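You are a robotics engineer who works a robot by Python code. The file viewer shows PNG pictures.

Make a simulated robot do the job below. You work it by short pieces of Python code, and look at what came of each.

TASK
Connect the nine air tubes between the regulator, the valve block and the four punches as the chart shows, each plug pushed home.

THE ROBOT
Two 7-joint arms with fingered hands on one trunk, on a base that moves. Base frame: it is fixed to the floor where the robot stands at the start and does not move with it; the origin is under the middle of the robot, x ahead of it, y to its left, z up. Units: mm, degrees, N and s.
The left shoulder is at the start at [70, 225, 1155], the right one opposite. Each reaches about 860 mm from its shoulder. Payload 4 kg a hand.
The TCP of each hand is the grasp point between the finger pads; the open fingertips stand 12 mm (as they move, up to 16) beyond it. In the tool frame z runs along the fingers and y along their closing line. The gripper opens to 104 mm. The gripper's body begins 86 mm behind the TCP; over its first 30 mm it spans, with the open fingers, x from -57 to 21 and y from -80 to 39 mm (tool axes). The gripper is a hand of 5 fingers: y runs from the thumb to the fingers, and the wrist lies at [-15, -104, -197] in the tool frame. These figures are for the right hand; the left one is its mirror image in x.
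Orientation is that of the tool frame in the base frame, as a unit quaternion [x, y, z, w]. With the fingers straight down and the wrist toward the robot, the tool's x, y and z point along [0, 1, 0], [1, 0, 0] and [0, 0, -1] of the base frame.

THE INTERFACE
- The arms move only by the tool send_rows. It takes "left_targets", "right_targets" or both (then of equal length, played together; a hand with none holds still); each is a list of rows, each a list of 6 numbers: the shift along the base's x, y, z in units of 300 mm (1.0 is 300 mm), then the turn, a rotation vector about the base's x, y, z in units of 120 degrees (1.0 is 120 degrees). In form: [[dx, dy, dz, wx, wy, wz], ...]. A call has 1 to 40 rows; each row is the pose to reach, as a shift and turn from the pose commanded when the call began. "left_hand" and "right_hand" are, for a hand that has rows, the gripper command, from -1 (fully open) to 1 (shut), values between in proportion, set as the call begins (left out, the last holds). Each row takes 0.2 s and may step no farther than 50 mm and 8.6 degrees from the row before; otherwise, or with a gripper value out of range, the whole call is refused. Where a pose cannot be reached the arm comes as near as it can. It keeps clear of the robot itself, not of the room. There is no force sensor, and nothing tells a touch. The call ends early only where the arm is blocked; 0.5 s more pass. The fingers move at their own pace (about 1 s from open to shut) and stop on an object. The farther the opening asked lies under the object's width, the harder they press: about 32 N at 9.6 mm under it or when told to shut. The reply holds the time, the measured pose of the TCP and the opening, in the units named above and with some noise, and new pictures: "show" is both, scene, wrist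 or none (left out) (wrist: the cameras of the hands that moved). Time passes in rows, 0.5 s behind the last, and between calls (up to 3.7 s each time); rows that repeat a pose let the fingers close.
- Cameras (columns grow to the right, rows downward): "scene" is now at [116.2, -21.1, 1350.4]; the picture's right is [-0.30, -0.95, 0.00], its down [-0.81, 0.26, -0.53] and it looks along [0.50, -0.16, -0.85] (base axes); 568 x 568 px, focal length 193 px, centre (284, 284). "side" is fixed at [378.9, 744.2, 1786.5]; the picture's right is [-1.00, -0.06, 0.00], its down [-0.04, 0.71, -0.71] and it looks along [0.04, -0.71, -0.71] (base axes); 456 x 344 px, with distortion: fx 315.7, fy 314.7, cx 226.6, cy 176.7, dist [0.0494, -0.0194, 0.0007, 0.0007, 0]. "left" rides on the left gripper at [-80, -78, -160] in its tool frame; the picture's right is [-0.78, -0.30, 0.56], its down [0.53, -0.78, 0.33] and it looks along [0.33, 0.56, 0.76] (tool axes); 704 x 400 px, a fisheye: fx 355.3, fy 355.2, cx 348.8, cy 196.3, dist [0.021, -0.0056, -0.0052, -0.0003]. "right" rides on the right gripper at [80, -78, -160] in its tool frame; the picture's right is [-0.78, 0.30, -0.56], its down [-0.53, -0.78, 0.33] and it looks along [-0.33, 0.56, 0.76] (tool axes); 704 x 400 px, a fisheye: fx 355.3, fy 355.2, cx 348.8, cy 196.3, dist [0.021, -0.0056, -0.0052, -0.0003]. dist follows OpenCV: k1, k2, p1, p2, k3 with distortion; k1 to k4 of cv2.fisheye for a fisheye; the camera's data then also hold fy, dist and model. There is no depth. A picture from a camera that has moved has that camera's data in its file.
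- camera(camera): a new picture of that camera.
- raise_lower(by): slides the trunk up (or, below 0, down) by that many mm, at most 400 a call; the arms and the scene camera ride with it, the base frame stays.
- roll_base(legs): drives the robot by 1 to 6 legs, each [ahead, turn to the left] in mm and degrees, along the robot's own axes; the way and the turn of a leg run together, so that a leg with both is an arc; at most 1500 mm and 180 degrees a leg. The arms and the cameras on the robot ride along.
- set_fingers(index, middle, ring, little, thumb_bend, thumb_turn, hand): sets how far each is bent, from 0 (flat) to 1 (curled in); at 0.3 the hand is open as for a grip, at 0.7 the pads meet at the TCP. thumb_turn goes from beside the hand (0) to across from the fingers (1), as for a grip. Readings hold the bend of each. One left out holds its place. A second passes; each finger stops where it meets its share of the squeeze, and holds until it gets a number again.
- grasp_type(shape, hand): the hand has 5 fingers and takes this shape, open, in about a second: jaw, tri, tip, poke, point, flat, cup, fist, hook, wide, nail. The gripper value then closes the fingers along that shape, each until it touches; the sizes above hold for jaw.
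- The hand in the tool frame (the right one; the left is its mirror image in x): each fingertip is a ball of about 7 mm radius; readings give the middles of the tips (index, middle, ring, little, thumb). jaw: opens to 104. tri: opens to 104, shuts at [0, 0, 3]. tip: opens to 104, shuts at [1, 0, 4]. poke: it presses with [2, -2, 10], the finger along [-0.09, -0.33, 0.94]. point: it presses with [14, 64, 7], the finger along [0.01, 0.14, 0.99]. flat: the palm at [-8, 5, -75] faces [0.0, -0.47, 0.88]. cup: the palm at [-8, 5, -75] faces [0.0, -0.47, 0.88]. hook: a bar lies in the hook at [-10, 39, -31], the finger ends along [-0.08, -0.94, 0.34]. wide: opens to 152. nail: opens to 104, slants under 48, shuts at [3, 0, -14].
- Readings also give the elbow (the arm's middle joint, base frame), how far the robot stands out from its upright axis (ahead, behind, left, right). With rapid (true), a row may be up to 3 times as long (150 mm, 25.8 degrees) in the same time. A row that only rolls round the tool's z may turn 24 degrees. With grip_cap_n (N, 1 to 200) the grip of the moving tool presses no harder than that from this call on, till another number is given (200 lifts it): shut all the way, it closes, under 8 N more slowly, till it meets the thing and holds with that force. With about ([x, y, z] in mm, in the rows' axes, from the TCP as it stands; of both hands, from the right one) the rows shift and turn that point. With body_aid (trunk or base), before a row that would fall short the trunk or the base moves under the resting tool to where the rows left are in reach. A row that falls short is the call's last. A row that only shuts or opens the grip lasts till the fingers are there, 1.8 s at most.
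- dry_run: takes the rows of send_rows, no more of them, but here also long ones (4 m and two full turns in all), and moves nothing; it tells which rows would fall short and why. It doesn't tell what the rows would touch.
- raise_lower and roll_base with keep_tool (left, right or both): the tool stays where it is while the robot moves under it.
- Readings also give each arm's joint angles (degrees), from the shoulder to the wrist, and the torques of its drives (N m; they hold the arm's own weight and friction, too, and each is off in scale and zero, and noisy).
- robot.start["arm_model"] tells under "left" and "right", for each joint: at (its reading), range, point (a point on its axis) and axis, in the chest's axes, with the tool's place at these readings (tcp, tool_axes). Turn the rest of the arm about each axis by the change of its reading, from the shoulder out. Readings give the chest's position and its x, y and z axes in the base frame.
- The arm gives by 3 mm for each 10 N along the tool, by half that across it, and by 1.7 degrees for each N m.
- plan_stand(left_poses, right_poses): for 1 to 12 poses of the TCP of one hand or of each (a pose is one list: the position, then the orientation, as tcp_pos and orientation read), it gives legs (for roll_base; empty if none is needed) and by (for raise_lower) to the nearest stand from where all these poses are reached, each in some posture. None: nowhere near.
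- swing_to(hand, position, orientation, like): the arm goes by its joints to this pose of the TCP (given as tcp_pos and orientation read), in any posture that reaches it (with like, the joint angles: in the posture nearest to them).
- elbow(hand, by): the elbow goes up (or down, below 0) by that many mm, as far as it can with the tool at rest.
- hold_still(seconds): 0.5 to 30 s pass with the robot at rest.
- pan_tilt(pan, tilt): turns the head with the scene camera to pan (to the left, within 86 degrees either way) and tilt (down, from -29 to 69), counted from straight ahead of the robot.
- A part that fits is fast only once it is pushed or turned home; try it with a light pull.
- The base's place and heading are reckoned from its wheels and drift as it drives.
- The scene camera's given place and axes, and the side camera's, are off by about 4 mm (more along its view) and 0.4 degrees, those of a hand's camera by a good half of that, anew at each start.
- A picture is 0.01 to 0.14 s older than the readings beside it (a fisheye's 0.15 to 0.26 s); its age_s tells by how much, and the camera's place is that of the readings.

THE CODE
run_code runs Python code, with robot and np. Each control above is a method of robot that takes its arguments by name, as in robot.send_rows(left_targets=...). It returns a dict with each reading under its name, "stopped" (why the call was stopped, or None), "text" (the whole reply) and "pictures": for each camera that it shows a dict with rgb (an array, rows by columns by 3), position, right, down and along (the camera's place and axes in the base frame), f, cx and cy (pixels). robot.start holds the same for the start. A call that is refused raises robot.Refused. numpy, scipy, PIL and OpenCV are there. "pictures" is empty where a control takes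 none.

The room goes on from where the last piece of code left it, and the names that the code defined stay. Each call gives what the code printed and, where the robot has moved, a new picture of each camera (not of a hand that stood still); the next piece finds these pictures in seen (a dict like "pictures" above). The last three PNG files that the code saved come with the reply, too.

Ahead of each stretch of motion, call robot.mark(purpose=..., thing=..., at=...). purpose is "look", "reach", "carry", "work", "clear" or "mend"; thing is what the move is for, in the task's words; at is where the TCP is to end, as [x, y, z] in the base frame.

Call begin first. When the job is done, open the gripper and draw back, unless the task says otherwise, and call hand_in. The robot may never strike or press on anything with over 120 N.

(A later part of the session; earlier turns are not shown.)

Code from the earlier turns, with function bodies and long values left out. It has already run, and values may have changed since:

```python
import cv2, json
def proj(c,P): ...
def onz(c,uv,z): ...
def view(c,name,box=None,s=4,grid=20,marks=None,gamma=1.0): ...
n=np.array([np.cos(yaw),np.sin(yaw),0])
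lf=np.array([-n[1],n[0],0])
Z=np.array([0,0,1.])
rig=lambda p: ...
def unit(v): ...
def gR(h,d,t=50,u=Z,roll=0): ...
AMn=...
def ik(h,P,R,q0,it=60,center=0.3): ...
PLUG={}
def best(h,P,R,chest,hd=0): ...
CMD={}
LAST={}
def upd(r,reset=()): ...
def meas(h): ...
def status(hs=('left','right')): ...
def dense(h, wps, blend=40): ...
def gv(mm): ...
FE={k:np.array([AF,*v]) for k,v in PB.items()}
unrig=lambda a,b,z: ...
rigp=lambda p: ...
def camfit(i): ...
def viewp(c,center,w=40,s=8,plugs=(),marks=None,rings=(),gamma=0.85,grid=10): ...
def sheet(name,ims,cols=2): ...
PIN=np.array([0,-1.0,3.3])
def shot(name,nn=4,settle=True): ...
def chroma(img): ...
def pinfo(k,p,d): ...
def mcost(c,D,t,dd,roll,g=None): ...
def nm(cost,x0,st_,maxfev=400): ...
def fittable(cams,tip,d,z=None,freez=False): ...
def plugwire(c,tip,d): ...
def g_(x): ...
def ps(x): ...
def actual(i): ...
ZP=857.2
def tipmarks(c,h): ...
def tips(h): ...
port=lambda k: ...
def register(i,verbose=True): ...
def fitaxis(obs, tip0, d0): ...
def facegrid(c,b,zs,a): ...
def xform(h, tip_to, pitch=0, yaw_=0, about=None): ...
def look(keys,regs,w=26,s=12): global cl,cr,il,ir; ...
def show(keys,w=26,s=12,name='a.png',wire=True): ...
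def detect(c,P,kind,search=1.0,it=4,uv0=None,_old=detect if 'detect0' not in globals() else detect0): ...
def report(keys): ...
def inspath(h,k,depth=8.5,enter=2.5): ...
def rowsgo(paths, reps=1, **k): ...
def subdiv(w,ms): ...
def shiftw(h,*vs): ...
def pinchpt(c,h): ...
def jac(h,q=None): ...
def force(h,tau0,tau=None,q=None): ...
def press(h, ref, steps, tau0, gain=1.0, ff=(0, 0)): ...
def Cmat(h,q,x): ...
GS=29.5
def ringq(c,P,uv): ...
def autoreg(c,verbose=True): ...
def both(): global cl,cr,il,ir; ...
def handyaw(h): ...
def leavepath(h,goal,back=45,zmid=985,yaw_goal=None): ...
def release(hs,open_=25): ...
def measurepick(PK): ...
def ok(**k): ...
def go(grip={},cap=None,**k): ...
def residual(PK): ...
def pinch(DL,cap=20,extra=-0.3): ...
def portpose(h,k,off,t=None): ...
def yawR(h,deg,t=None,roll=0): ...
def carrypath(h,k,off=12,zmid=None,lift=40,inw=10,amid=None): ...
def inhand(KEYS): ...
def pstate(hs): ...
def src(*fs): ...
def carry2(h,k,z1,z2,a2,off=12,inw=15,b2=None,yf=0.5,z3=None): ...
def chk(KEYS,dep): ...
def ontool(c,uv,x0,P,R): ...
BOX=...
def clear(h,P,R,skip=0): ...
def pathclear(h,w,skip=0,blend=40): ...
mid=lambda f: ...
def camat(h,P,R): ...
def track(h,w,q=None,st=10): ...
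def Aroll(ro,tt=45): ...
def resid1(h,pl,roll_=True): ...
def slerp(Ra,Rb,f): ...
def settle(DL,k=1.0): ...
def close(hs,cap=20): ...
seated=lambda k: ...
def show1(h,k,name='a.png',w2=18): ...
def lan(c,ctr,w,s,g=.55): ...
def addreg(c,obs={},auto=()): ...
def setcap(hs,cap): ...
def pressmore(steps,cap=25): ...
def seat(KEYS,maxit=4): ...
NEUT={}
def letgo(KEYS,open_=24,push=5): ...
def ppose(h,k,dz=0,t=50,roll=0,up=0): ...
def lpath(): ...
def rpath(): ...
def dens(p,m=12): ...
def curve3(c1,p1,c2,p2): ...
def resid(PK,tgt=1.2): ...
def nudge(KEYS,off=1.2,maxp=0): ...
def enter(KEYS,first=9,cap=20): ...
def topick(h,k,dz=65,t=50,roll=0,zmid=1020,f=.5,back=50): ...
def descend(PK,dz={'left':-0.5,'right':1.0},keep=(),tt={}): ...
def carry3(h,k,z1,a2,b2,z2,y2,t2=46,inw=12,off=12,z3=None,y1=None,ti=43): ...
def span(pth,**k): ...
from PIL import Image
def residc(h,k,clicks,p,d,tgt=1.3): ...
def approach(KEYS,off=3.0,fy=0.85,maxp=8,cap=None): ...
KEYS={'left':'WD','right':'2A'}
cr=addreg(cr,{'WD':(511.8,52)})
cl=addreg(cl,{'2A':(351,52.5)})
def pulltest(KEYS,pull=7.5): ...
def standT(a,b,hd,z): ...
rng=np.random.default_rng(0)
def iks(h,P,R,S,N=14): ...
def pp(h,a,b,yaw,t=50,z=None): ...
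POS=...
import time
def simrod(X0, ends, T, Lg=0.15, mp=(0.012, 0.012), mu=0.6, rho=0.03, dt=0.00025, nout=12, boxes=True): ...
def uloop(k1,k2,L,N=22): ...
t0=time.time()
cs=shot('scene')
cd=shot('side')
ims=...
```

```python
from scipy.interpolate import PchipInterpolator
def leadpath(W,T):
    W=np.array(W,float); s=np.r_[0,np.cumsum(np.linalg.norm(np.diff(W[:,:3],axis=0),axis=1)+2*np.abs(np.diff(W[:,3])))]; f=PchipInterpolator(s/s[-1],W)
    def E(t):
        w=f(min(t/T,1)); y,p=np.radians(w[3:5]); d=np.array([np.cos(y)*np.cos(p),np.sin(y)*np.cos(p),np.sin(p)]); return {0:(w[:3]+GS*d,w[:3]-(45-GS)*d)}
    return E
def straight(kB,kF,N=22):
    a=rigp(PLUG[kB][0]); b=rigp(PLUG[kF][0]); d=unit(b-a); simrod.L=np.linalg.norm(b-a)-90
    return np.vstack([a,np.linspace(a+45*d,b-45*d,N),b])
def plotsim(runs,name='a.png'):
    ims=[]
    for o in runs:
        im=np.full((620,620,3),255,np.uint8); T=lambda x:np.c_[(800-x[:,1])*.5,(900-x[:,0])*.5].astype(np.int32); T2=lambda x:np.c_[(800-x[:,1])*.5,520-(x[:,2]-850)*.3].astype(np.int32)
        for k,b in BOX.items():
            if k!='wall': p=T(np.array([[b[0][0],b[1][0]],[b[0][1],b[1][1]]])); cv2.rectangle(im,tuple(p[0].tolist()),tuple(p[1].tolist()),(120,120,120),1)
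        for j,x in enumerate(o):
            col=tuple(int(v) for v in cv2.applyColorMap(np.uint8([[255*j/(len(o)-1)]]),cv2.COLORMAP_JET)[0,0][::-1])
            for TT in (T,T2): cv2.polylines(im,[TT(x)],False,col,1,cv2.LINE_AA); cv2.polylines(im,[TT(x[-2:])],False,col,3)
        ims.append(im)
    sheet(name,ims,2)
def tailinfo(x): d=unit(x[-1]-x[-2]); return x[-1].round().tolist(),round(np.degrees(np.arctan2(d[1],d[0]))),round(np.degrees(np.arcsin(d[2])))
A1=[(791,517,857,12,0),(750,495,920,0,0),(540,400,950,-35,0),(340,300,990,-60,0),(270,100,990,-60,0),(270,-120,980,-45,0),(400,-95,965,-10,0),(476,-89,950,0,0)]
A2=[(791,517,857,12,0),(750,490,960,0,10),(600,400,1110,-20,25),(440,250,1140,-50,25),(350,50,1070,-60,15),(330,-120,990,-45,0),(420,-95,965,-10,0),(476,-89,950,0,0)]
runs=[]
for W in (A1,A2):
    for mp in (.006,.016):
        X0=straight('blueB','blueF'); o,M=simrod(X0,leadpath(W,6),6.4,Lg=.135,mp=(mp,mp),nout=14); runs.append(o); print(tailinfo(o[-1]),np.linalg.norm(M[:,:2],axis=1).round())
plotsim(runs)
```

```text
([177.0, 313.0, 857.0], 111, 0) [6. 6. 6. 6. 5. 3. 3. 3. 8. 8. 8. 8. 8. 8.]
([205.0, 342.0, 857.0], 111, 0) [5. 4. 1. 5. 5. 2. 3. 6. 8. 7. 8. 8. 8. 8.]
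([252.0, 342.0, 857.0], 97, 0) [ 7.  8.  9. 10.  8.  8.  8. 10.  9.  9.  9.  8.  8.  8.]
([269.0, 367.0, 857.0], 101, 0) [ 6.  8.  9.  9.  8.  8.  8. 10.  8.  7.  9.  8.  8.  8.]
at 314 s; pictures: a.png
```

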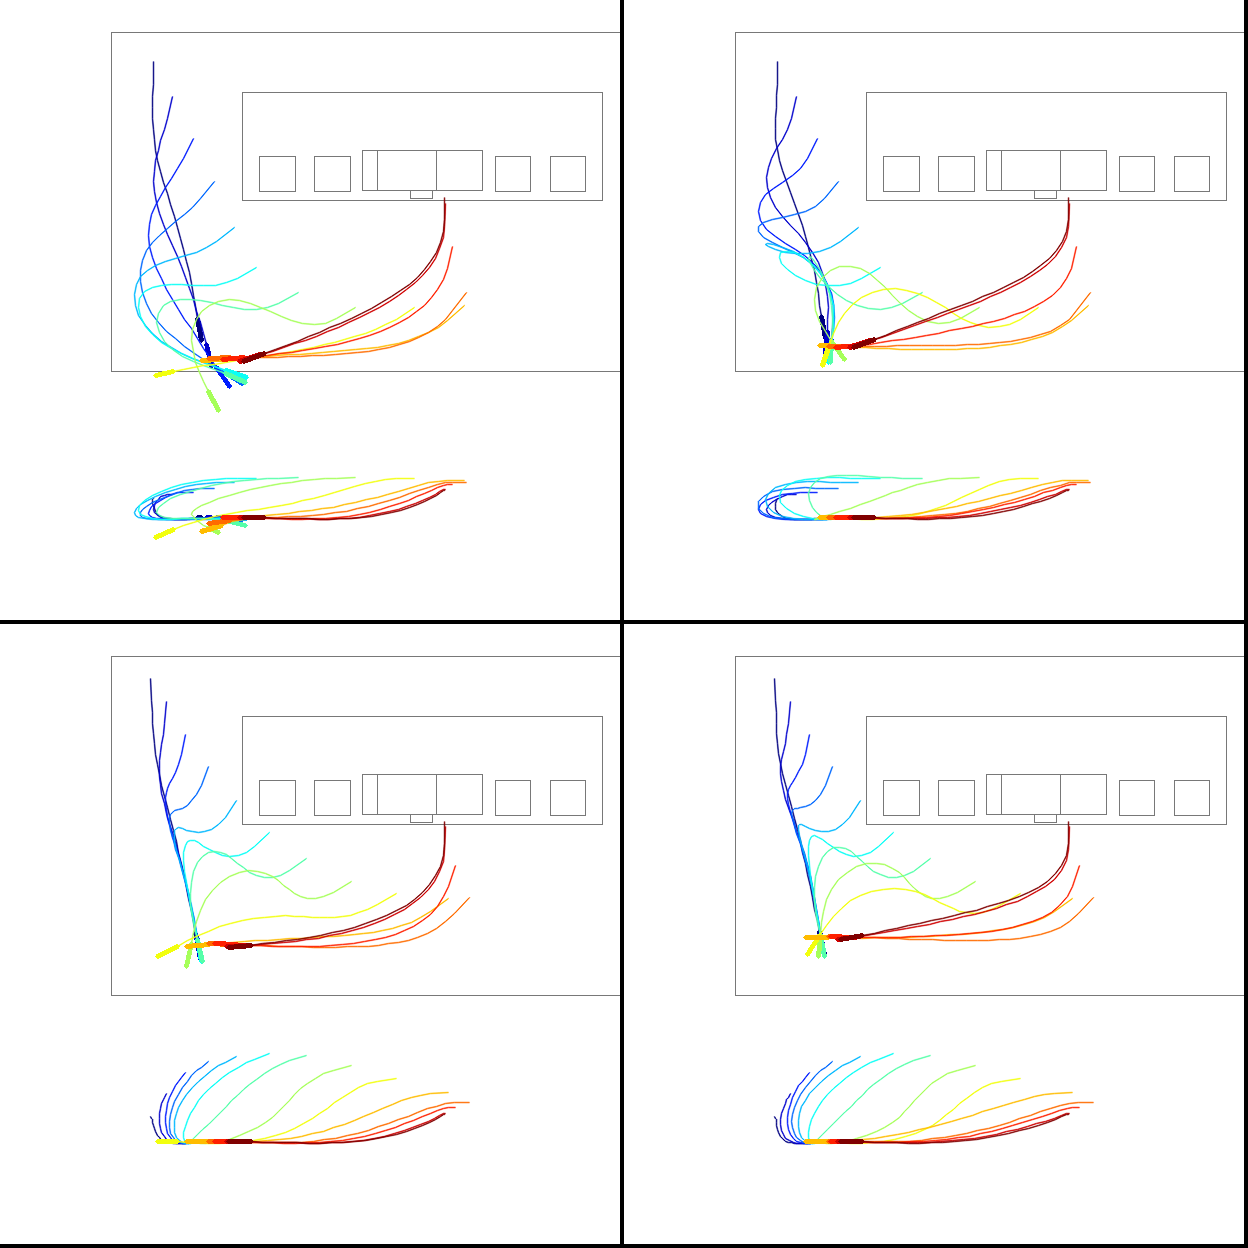

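```python
view(cs,'a.png',(0,330,330,480),4,grid=20,gamma=.7)
view(cd,'b.png',(200,180,456,344),5,grid=20,gamma=.7)
POS={'blueB':('left',ppose('left','blueB')),'redB':('left',ppose('left','redB')),
 '3Al':('left',portpose('left','3A',-8,38)),'Pl':('left',portpose('left','P',-8,40)),
 'LDl':('left',portpose('left','LD',-8,36)),'OUTl':('left',portpose('left','OUT',-8,36)),'trB':('left',pp('left',255,350,100)),'trR':('left',pp('left',320,330,95)),'obs':('right',(unrig(425,-225,1035),yawR('right',8,45)))}
for S in [(-60,200,-25,1260),(-60,150,-30,1200),(-20,150,-25,1260),(-100,260,-25,1260),(-100,200,-35,1200)]:
    print(S)
    for k,(h,(P,R)) in POS.items():
        o=iks(h,P,R,S,10); print('  ',k,[(round(m),q.round().astype(int).tolist()) for m,q,e in o[:2]],len(o))
```

```text
(-60, 200, -25, 1260)
   blueB [(27, [54, 56, -84, 29, -1, 34, 20]), (27, [53, 56, -81, 29, -5, 34, 22])] 8
   redB [(48, [60, 59, -94, 50, 5, 25, 14]), (48, [59, 59, -92, 50, 2, 25, 16])] 9
   3Al [(41, [66, 18, -83, 90, 25, -56, 6]), (40, [62, 17, -78, 90, 24, -58, 2])] 7
   Pl [(32, [20, 15, -29, 112, 15, -69, -42]), (32, [22, 18, -32, 112, 15, -68, -38])] 7
   LDl [(17, [29, 31, -20, 127, -142, 86, 145]), (17, [29, 31, -20, 127, -142, 86, 145])] 8
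   OUTl [(32, [58, 30, -55, 112, 37, -76, -11]), (32, [60, 31, -58, 112, 38, -75, -10])] 7
   trB [(13, [-26, -10, -25, 121, 100, 101, -159]), (13, [-26, -10, -25, 121, 100, 100, -159])] 9
   trR [(13, [-17, -10, -22, 116, -76, -97, 16]), (13, [-17, -10, -22, 116, -76, -97, 16])] 8
   obs [(59, [77, 51, -84, 80, -46, 56, 51]), (52, [65, 49, -63, 80, -60, 63, 58])] 8
(-60, 150, -30, 1200)
   blueB [(34, [51, 71, -79, 36, -5, 38, 25]), (34, [26, 56, 7, 36, 98, -52, -134])] 8
   redB [(56, [49, 75, -75, 58, -12, 29, 28]), (56, [34, 73, -52, 58, -29, 31, 37])] 7
   3Al [(36, [42, 21, -45, 108, 21, -76, -20]), (36, [42, 21, -45, 108, 21, -76, -20])] 7
   Pl [(18, [16, 20, -14, 126, 22, -82, -46]), (18, [17, 23, -16, 126, 23, -80, -42])] 5
   LDl [(10, [-26, 114, 22, 134, 57, -33, 10]), (10, [35, 65, -22, 134, 60, -72, -19])] 5
   OUTl [(21, [71, 49, -59, 123, 52, -75, -4]), (21, [75, 51, -65, 123, 53, -72, -2])] 9
   trB [(5, [-34, -10, -19, 139, -80, -99, 11]), (5, [-34, -10, -19, 139, -80, -99, 11])] 7
   trR [(10, [-23, -9, -14, 134, -74, -97, 4]), (10, [-23, -9, -14, 134, -74, -97, 4])] 8
   obs [(59, [87, 43, -88, 84, -47, 53, 62]), (55, [76, 41, -72, 84, -59, 60, 68])] 8
(-20, 150, -25, 1260)
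   blueB [(37, [48, 66, -82, 39, 6, 34, 14]), (37, [43, 65, -71, 39, -4, 34, 19])] 8
   redB [(57, [50, 68, -83, 59, 3, 25, 12]), (57, [47, 68, -79, 59, -1, 25, 14])] 7
   3Al [(39, [39, 17, -55, 105, 13, -70, -15]), (39, [43, 19, -60, 105, 15, -69, -10])] 3
   Pl [(20, [51, 48, -77, 124, 15, -58, 7]), (20, [56, 49, -83, 124, 15, -57, 12])] 5
   LDl [(6, [18, 34, -10, 138, -139, 89, 144]), (6, [18, 35, -11, 138, -138, 88, 145])] 8
   OUTl [(18, [69, 43, -71, 126, 41, -71, 4]), (18, [77, 45, -80, 126, 42, -67, 9])] 6
   trB [(15, [-39, -7, -24, 129, -80, -96, 25]), (15, [-39, -6, -24, 129, -79, -96, 26])] 8
   trR [(17, [-28, -6, -21, 125, -75, -94, 18]), (17, [-28, -6, -21, 125, -75, -94, 18])] 7
   obs [(47, [75, 57, -82, 97, -53, 48, 61]), (47, [64, 55, -68, 97, -61, 53, 65])] 7
(-100, 260, -25, 1260)
   blueB [] 0
   redB [(33, [60, 46, -87, 35, -11, 27, 26]), (33, [52, 45, -63, 35, -40, 30, 38])] 7
   3Al [(26, [57, 3, -63, 69, 22, -54, -16]), (25, [55, 2, -60, 69, 21, -55, -18])] 6
   Pl [(47, [45, 24, -57, 96, 22, -58, -17]), (39, [35, 16, -41, 96, 17, -62, -32])] 7
   LDl [(31, [37, 22, -25, 113, 33, -84, -38]), (31, [42, 30, -34, 113, 38, -78, -30])] 6
   OUTl [(48, [92, 27, -97, 96, 51, -50, 8]), (48, [72, 25, -69, 96, 42, -65, -8])] 7
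   trB [(8, [84, 4, -139, 110, -100, 105, -47]), (8, [-14, -15, -26, 110, 99, 104, -160])] 6
   trR [(10, [-5, -13, -23, 104, -75, -101, 17]), (10, [-5, -13, -23, 104, -75, -101, 17])] 6
   obs [(45, [74, 41, -73, 56, -50, 70, 44]), (43, [72, 40, -68, 56, -54, 72, 45])] 8
(-100, 200, -35, 1200)
   blueB [(28, [53, 69, -83, 30, -1, 38, 26]), (28, [51, 69, -77, 30, -6, 38, 28])] 7
   redB [(50, [21, 49, 12, 52, -93, 52, 57]), (50, [21, 48, 15, 52, -97, 53, 56])] 6
   3Al [(46, [53, 27, -54, 98, 26, -68, -13]), (46, [56, 28, -58, 98, 28, -67, -9])] 9
   Pl [(26, [31, 41, -33, 118, 28, -69, -22]), (26, [37, 47, -43, 118, 29, -65, -15])] 5
   LDl [(17, [35, 58, -19, 127, 55, -77, -23]), (17, [37, 60, -21, 127, 56, -75, -21])] 8
   OUTl [(30, [62, 44, -47, 114, 47, -79, -12]), (30, [63, 44, -49, 114, 48, -79, -12])] 8
   trB [(9, [-24, -14, -15, 134, -81, -102, 8]), (9, [-24, -14, -15, 134, -81, -102, 8])] 5
   trR [(11, [-14, -12, -10, 128, -75, -100, 3]), (11, [-14, -12, -10, 128, -75, -100, 3])] 3
   obs [(49, [86, 26, -84, 57, -44, 66, 51]), (45, [80, 25, -71, 57, -56, 70, 55])] 7
at 314 s; pictures: a.png, b.png
```

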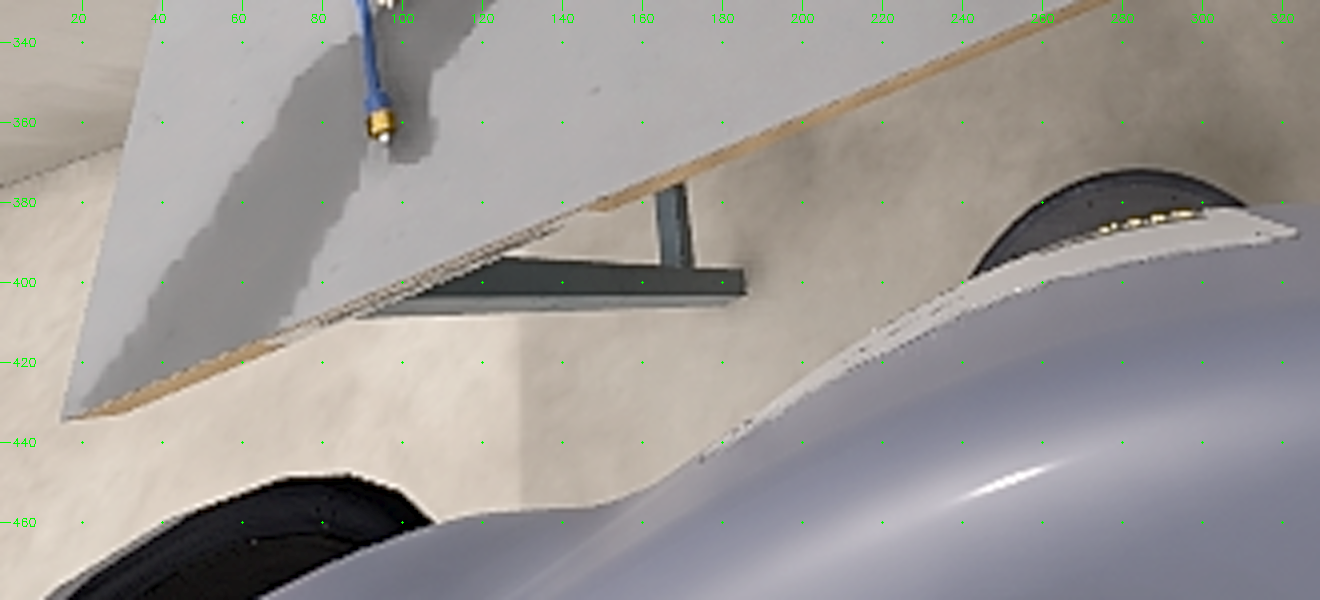

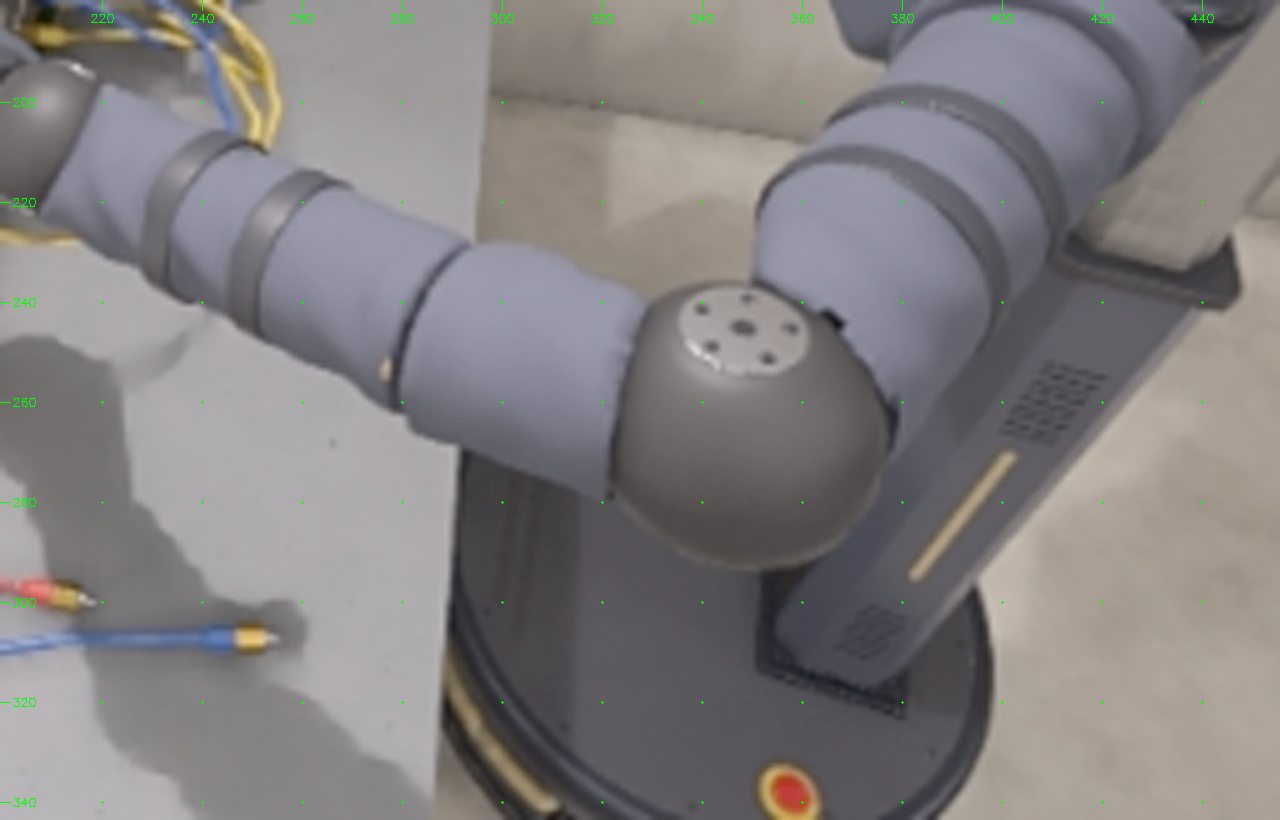

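```python
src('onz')
print(rigp(onz(cs,(185.5,400),0)), rigp(onz(cs,(185.5,403),0)))
def best(h,P,R,S,sign=-1):
    o=iks(h,P,R,S,10); o2=[x for x in o if sign is None or x[1][5]*sign>0]
    return round(o2[0][0]) if o2 else (f'({round(o[0][0])})' if o else None)
for S in [(-30,160,-15,1260),(-10,130,-15,1260),(-40,200,-12,1260),(0,150,-5,1260),(0,180,-5,1300),(-60,200,-25,1300),(20,100,-10,1260)]:
    print(S,{k:best(h,P,R,S,None if k in('blueB','redB','obs') else -1) for k,(h,(P,R)) in POS.items()})
```

```text
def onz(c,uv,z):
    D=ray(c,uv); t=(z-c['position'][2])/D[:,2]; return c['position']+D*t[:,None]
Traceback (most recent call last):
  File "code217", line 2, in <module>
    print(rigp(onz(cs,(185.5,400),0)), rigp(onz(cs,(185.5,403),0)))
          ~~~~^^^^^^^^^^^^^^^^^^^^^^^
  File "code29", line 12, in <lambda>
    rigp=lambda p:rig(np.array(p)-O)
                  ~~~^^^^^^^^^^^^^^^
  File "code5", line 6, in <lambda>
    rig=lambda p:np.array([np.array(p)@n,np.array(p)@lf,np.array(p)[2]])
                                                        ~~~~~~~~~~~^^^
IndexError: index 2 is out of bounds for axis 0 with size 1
at 314 s; pictures: none, as the robot has not moved
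```

```python
print(rigp(onz(cs,(185.5,400),0)[0]), rigp(onz(cs,(185.5,403),0)[0]))
def best(h,P,R,S,sign=-1):
    o=iks(h,P,R,S,10); o2=[x for x in o if sign is None or x[1][5]*sign>0]
    return round(o2[0][0]) if o2 else (f'({round(o[0][0])})' if o else None)
for S in [(-30,160,-15,1260),(-10,130,-15,1260),(-40,200,-12,1260),(0,150,-5,1260),(0,180,-5,1300),(-60,200,-25,1300),(20,100,-10,1260)]:
    print(S,{k:best(h,P,R,S,None if k in('blueB','redB','obs') else -1) for k,(h,(P,R)) in POS.items()})
```

```text
[215.72 515.72   0.  ] [198.85 518.28   0.  ]
(-30, 160, -15, 1260) {'blueB': 18, 'redB': 45, '3Al': 34, 'Pl': 31, 'LDl': 17, 'OUTl': 30, 'trB': 16, 'trR': 16, 'obs': 42}
(-10, 130, -15, 1260) {'blueB': 24, 'redB': 49, '3Al': 36, 'Pl': 24, 'LDl': 11, 'OUTl': 22, 'trB': 16, 'trR': 19, 'obs': 34}
(-40, 200, -12, 1260) {'blueB': 13, 'redB': 40, '3Al': 23, 'Pl': 41, 'LDl': 25, 'OUTl': 41, 'trB': 12, 'trR': 12, 'obs': 49}
(0, 150, -5, 1260) {'blueB': 13, 'redB': 43, '3Al': 23, 'Pl': 33, 'LDl': 19, 'OUTl': 32, 'trB': 18, 'trR': 16, 'obs': 30}
(0, 180, -5, 1300) {'blueB': None, 'redB': 35, '3Al': 18, 'Pl': 41, 'LDl': 23, 'OUTl': 35, 'trB': 16, 'trR': 15, 'obs': 37}
(-60, 200, -25, 1300) {'blueB': None, 'redB': 38, '3Al': 40, 'Pl': 36, 'LDl': 19, 'OUTl': 33, 'trB': 14, 'trR': 15, 'obs': 58}
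(20, 100, -10, 1260) {'blueB': 26, 'redB': 51, '3Al': 38, 'Pl': 20, 'LDl': 7, 'OUTl': 18, 'trB': 14, 'trR': 18, 'obs': 22}
at 314 s; pictures: none, as the robot has not moved
```

```python
c0=rigp(np.array(LAST['chest position'])); ax=np.array(LAST['chest axes'][0]); hd0=np.degrees(np.arctan2(ax@lf,ax@n)); print(c0,hd0)
S0=(c0[0],c0[1],hd0,1260); S1=(-25,175,-18,1260)
def emu(w,S1=S1):
    ca,Ra=standT(*S0); cb,Rb=standT(*S1); M=Ra@Rb.T; return [(ca+M@(P-cb),M@R) for P,R in w]
def lead(h,a,b,z,y,p=0,t=50,roll=0):
    d=np.cos(np.radians(p))*(np.cos(np.radians(y))*n+np.sin(np.radians(y))*lf)+np.sin(np.radians(p))*Z; R=gR(h,d,t,roll=roll); return unrig(a,b,z)-R@PIN,R
def dry(h,w,step=60):
    L=len(dense(h,w)); return ok(nrows=min(40,max(3,int(L/25))),**{h:w})[1][:260]
P,R=CMD['left']; TL=[(P-50*R[:,2],R),(unrig(350,310,1130),yawR('left',15,45))]
P,R=CMD['right']; TR=[(P-50*R[:,2],R),(unrig(390,-110,1060),yawR('right',-10,45)),(unrig(260,-300,1130),yawR('right',-25,45))]
print(dry('left',TL),pathclear('left',TL)); print(dry('right',TR),pathclear('right',TR))
far=[(unrig(640,460,1020),yawR('left',12,48)),ppose('left','blueB',65),ppose('left','blueB',0)]
print(dry('left',TL+emu(far)))
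carB=[lead('left',750,490,960,0,10),lead('left',600,400,1110,-20,25),lead('left',440,250,1140,-50,25),lead('left',350,50,1070,-60,15),lead('left',330,-120,990,-45,0),lead('left',420,-95,965,-10,0,43),portpose('left','3A',-8,38)]
for j in (2,3,4,5,7): print(j,dry('left',TL+emu(far+carB[:j])))
print(dry('right',TR+emu([(unrig(425,-300,1035),yawR('right',0,45))])))
```

```text
[-152.77  -22.23 1261.6 ] -5.593972018391612
every row is in reach ((13.7, 'WEEP', (0, 20, 3)), 0.0)
right hand would fall short: row 15, 16 (row 15: joint 4 at its end (1 is at the shoulder); short by 23.0 mm and 2.0 degrees; the last pose is in reach with the trunk moved by -100.0 mm; with body_aid the robot looks for a place from which the rows are in reac ((11.3, 'valve', (0, -20, 3)), 0.0)
every row is in reach
2 every row is in reach
3 every row is in reach
4 every row is in reach
5 left hand would fall short: row 39, 40 (row 39: the arm would meet the other arm; short by 21.0 mm and 2.0 degrees; the last pose is in reach with the trunk moved by 50.0 mm; with body_aid the robot looks for a place from which the rows are in reach)
7 left hand would fall short: row 33, 34, 35, 36, 37, 38, 39, 40 (row 33: the arm would meet the other arm; short by 9.0 mm and 1.0 degrees; the last pose is in reach with the trunk moved by 50.0 mm; with body_aid the robot looks for a place from which the rows 
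right hand would fall short: row 15 (row 15: joint 4 at its end (1 is at the shoulder); short by 13.0 mm and 1.0 degrees; another posture of the arm reaches the last pose; with body_aid the robot looks for a place from which the rows are in reach)
at 314 s; pictures: scene, side
```

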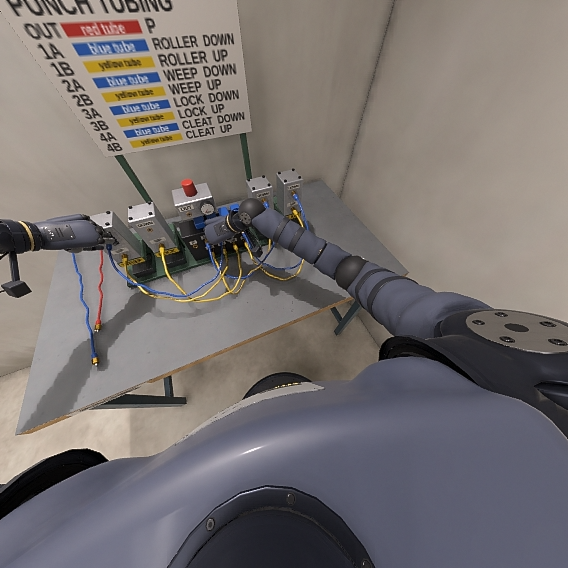

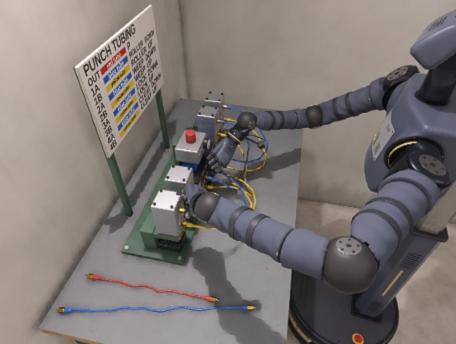

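```python
c=camfit(255); view(c,'a.png',(250,250,704,400),3,grid=20)
for uv in ((352,352),(383,392),(425,366),(437,393),(455,386),(540,395),(640,390),(690,300)):
    print(uv,rigp(onz(c,uv,0)[0]).round())
print(rigp(onz(c,(316,349),850)[0]).round())
P,R=CMD['right']
for a,b,z,y,t in ((290,-190,1095,20,35),(280,-230,1095,10,30),(260,-280,1095,5,25)):
    TR=[(P-50*R[:,2],R),(unrig(390,-90,1050),yawR('right',5,40)),(unrig(a,b,z),yawR('right',y,t))]
    print(dry('right',TR),dry('right',TR+emu([(unrig(425,-300,1035),yawR('right',0,45))])))
```

```text
(352, 352) [1371. 6891.    0.]
(383, 392) [ 367. 5210.    0.]
(425, 366) [ 352. 3026.    0.]
(437, 393) [  96. 2989.    0.]
(455, 386) [  97. 2555.    0.]
(540, 395) [-115. 1586.    0.]
(640, 390) [-220.  988.    0.]
(690, 300) [-21. 656.   0.]
[ 657. 2534.  850.]
every row is in reach every row is in reach
every row is in reach every row is in reach
every row is in reach every row is in reach
at 314 s; pictures: scene, side, a.png
```

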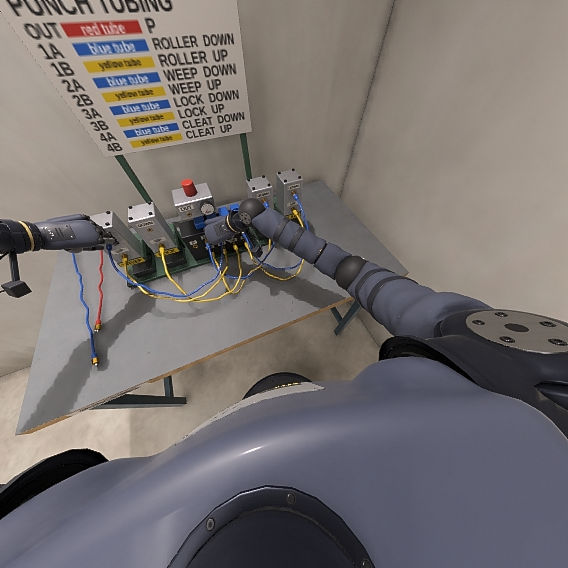

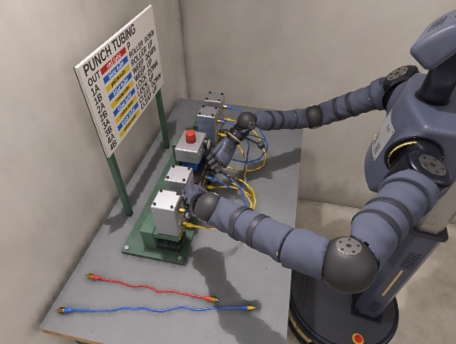

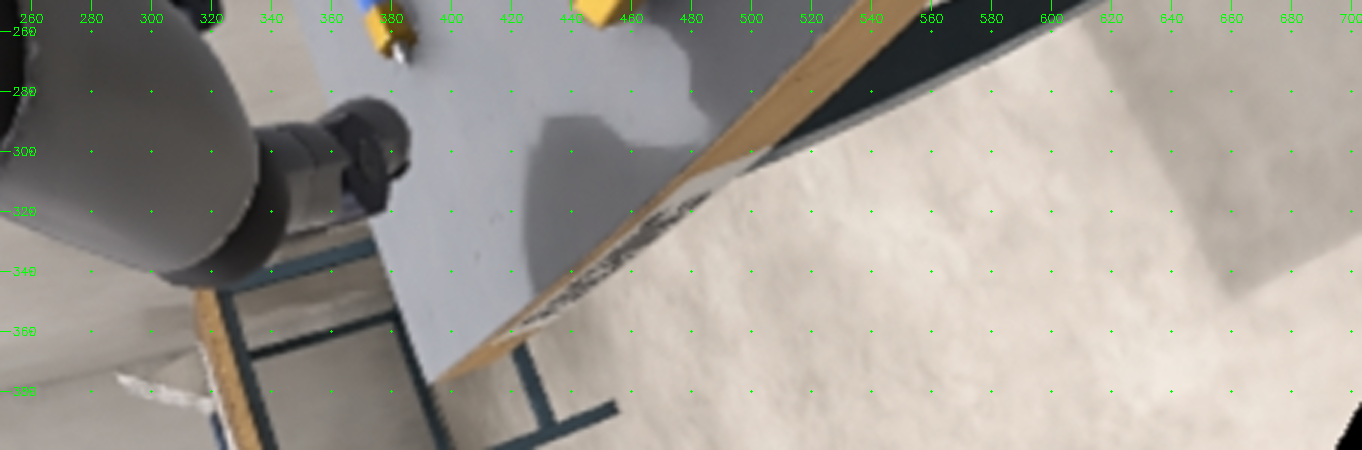

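```python
P,R=CMD['left']; TL=[(P-50*R[:,2],R),(unrig(350,310,1130),yawR('left',15,45))]
P,R=CMD['right']; TR=[(P-50*R[:,2],R),(unrig(395,-95,1055),yawR('right',5,38)),(unrig(280,-230,1110),yawR('right',10,30))]
OBS1=lead('right',450,-270,1095,8,0,60); OBS2=lead('right',468,-146,1139,20,0,60)
print(ok(step=36,left=TL,right=TR),dry('right',TR+emu([OBS1,OBS2])),clear('right',*OBS1),clear('right',*OBS2))
robot.mark(purpose='clear',thing='blue tube 2A - WEEP DOWN',at=TL[-1][0].round().tolist())
go(step=36,left=TL,right=TR,grip={'left':gv(27)})
C=both()
sheet('a.png',[lan(cl,port(k)-16*n,24,12) for k in ('WD','WU')]+[lan(cr,port(k)-16*n,24,12) for k in ('2A','1A')])
```

```text
(True, 'every row is in reach') every row is in reach (58.6, 'CLEAT', (0, -20, 3)) (58.1, 'ROLL', (0, -20, 3))
left tcp [ 393.3  250.2 1130.8] gap 27.5 q [ 126.  102. -117.  128.   88.  -46.  -57.] el [  15.  527. 1216.] err(rig) [ 1.8 -2.4  0.8] rot [-0.3  0.   0.4]
right tcp [ 237.6 -268.  1111. ] gap 24.2 q [ 42.  51. -23. 125.  92. -82. -60.] el [ -58. -513. 1110.] err(rig) [-1.7  1.6  1. ] rot [0.  0.2 0.1]
t 317.3 base [-155.3, 2.7, -14.4] chest [-155.7, 1.3, 1257.7]
275 left [ 0.59 -0.23 -0.36 -0.25 -0.18 -0.08] {'OUT': [0.0, -0.3], 'LD': [0.1, 0.2]}
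276 right no ports
at 317 s; pictures: scene, right, left, side, a.png
```

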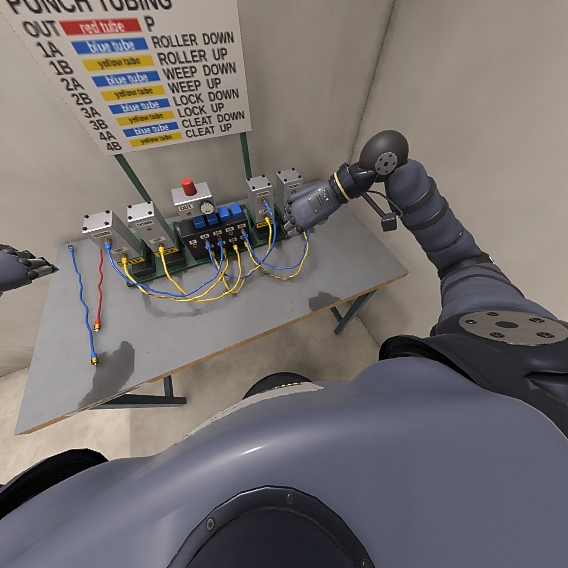

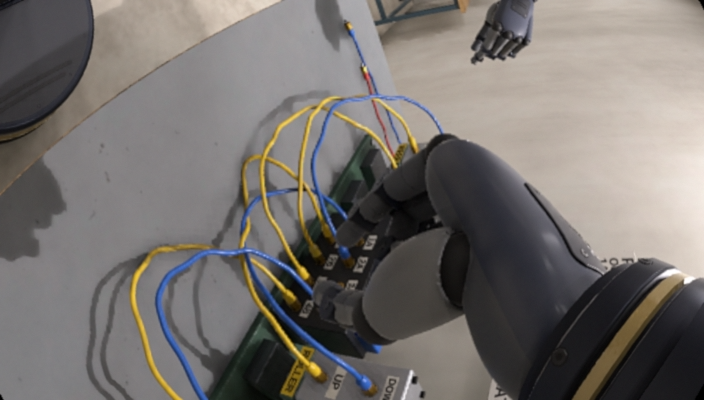

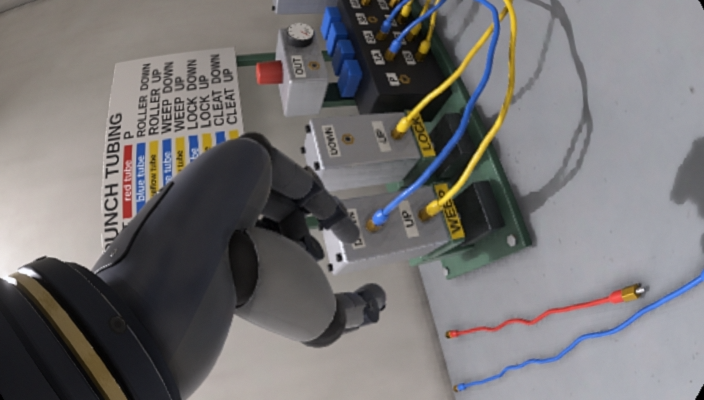

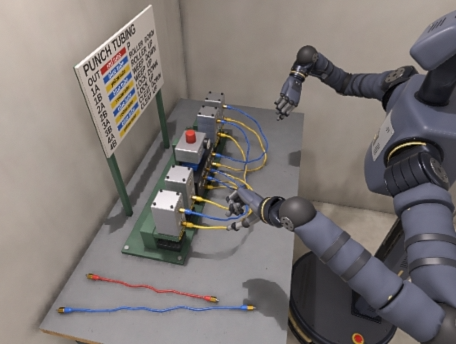

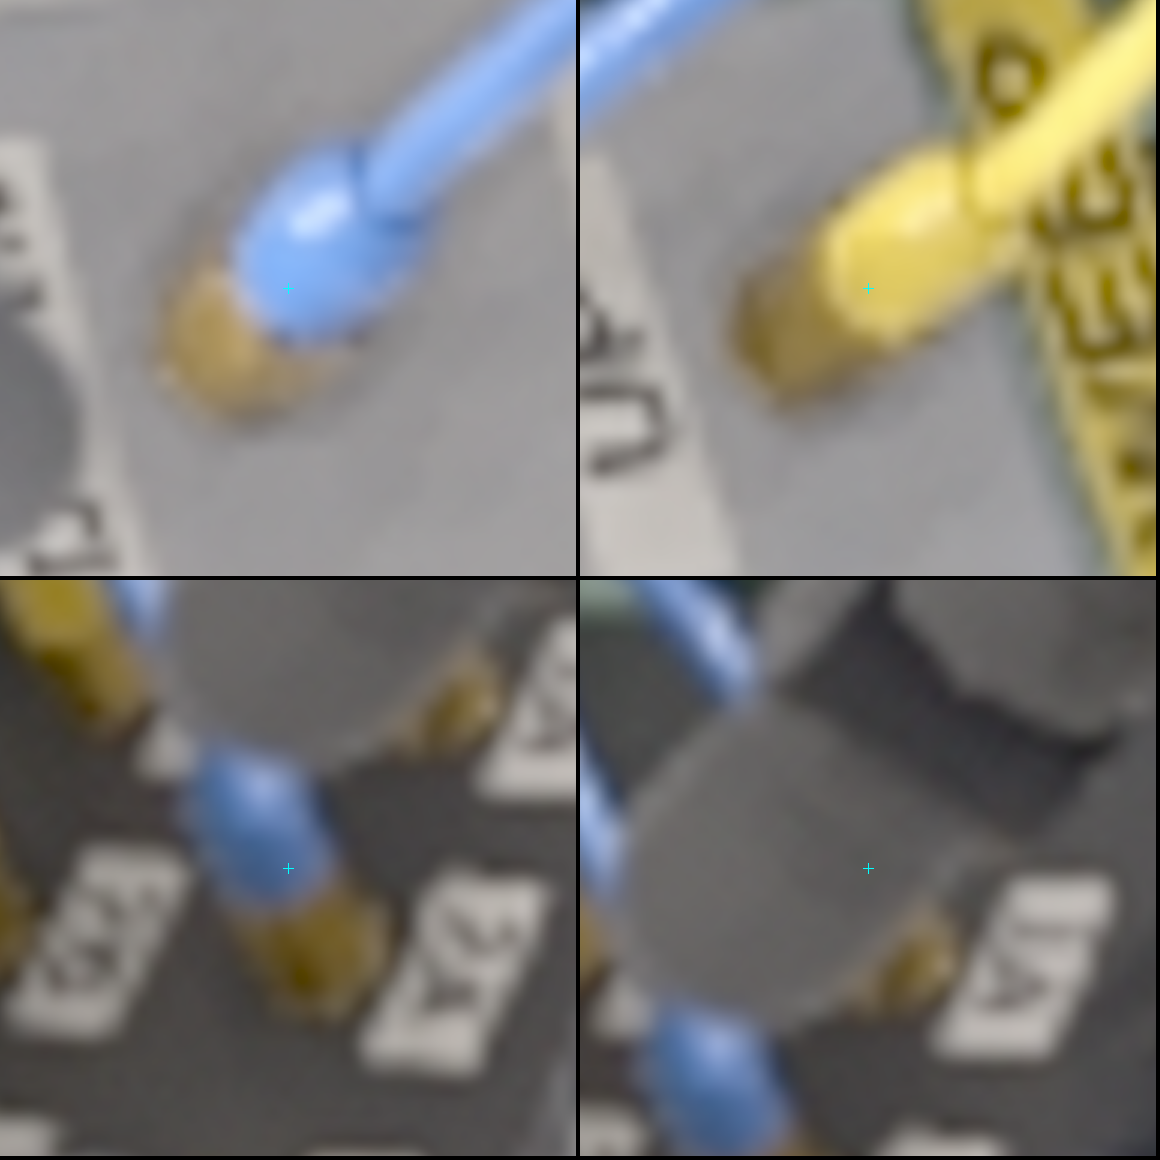

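```python
sheet('a.png',[viewp(cl,PLUG[k][0]-22*PLUG[k][1],24,12,[PLUG[k]]) for k in ('redB','blueB','redF')]+[viewp(cd,PLUG[k][0]-22*PLUG[k][1],24,12,[PLUG[k]]) for k in ('redB','blueB','redF')],3)
print(dry('left',emu(far)), dry('left',emu(far+carB[:4])))
dv=np.array(S1[:2])-c0[:2]; ang=np.degrees(np.arctan2(dv[1],dv[0])); legs=[[0,round(ang-hd0,1)],[round(np.linalg.norm(dv)),0],[0,round(S1[2]-ang,1)]]; print(legs)
```

```text
every row is in reach every row is in reach
[[0, 62.7], [235, 0], [0, -75.1]]
at 317 s; pictures: scene, side, a.png
```

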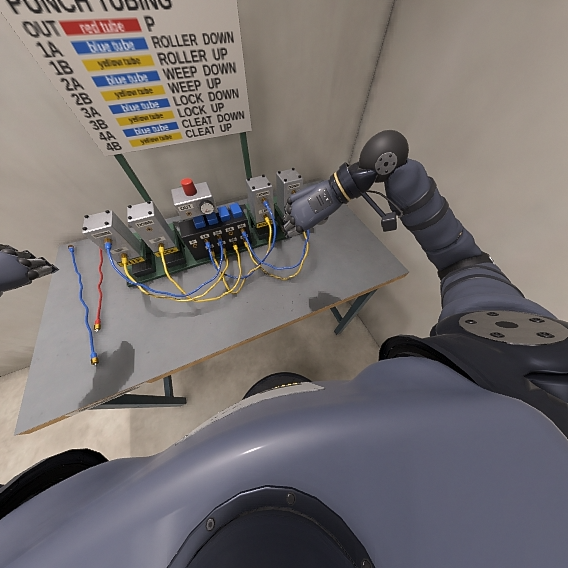

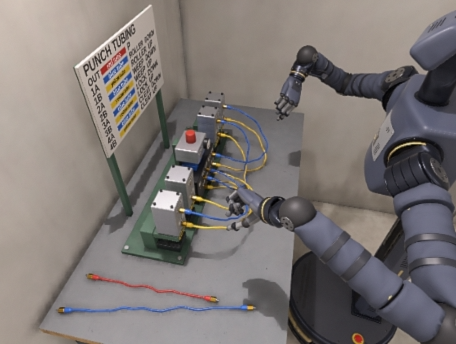

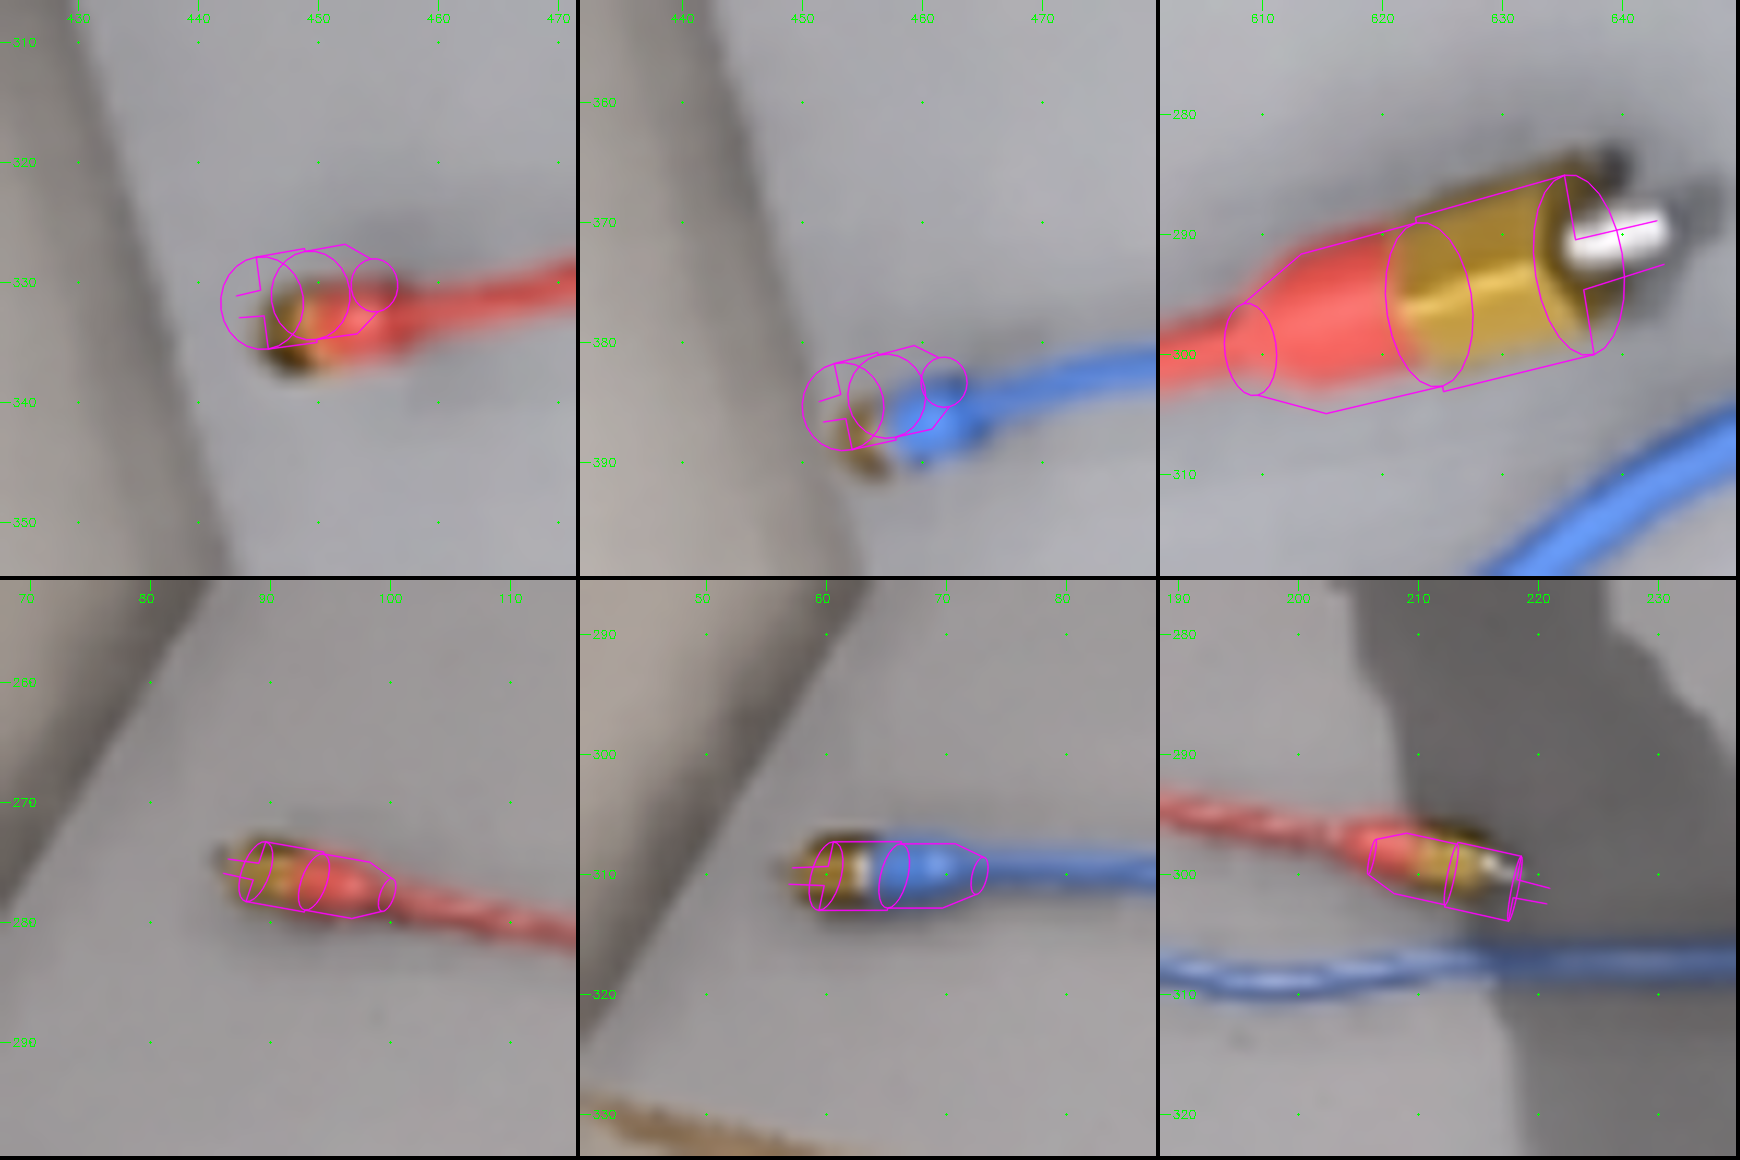

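```python
for k in ('redB','blueB'):
    p,d,fv,ro=fittable([cl],PLUG[k][0]-15*n+3*lf,PLUG[k][1],ZP); pinfo(k,p,d); PLUG[k]=(p,PLUG[k][1])
RP={k:(rigp(PLUG[k][0]),rig(PLUG[k][1])) for k in ('redB','blueB','redF','blueF')}
robot.mark(purpose='reach',thing='blue tube for 3A - LOCK DOWN',at=ppose('left','blueB',0,50)[0].round().tolist())
r=upd(robot.roll_base(legs=legs)); print(r['stopped'],r['text'][:300])
for h in ('left','right'): CMD[h]=meas(h)
status()
print(rigp(np.array(LAST['chest position'])))
```

```text
redB [785.1 414.2 857.2] yaw 1.3 pitch 0.0
blueB [810.7 528.2 857.2] yaw 12.4 pitch 0.0
STOPPED stopped in leg 2: the robot was blocked (the scanner: something stands in an arm's way); the commanded pose is now the measured one
stopped in leg 2: the robot was blocked (the scanner: something stands in an arm's way); the commanded pose is now the measured one clock: 326.0
left_tcp_pos: [-0.7, 735.5, 1129.9]
left_orientation: [0.763, 0.522, 0.316, -0.214]
left_finger_gap: 27.5
left_shape: tip
left_bend: [0.6, 0.93, 0.95, 0.96, 0.6, 1.0]
left_fingertips: [[0.5, 19.9, 4.2], [9.2, -4.0, -48.0], [24.4, -6.7, -55.9], [35.8, -7.3, -62.3], [-0.2, -21.7, 2.9]]
le
left tcp [  -0.7  735.5 1129.9] gap 27.5 q [ 126.  102. -117.  128.   88.  -46.  -57.] el [-422.  528. 1219.] err(rig) [0. 0. 0.] rot [0. 0. 0.]
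right tcp [ 387.1  356.8 1111. ] gap 24.2 q [ 42.  51. -23. 125.  92. -82. -60.] el [ 469.  -20. 1110.] err(rig) [0. 0. 0.] rot [0. 0. 0.]
t 326.0 base [-37.6, 130.6, 47.8] chest [-34.8, 134.8, 1258.7]
[ -53.23  127.3  1258.7 ]
at 326 s; pictures: scene, right, left, side
```

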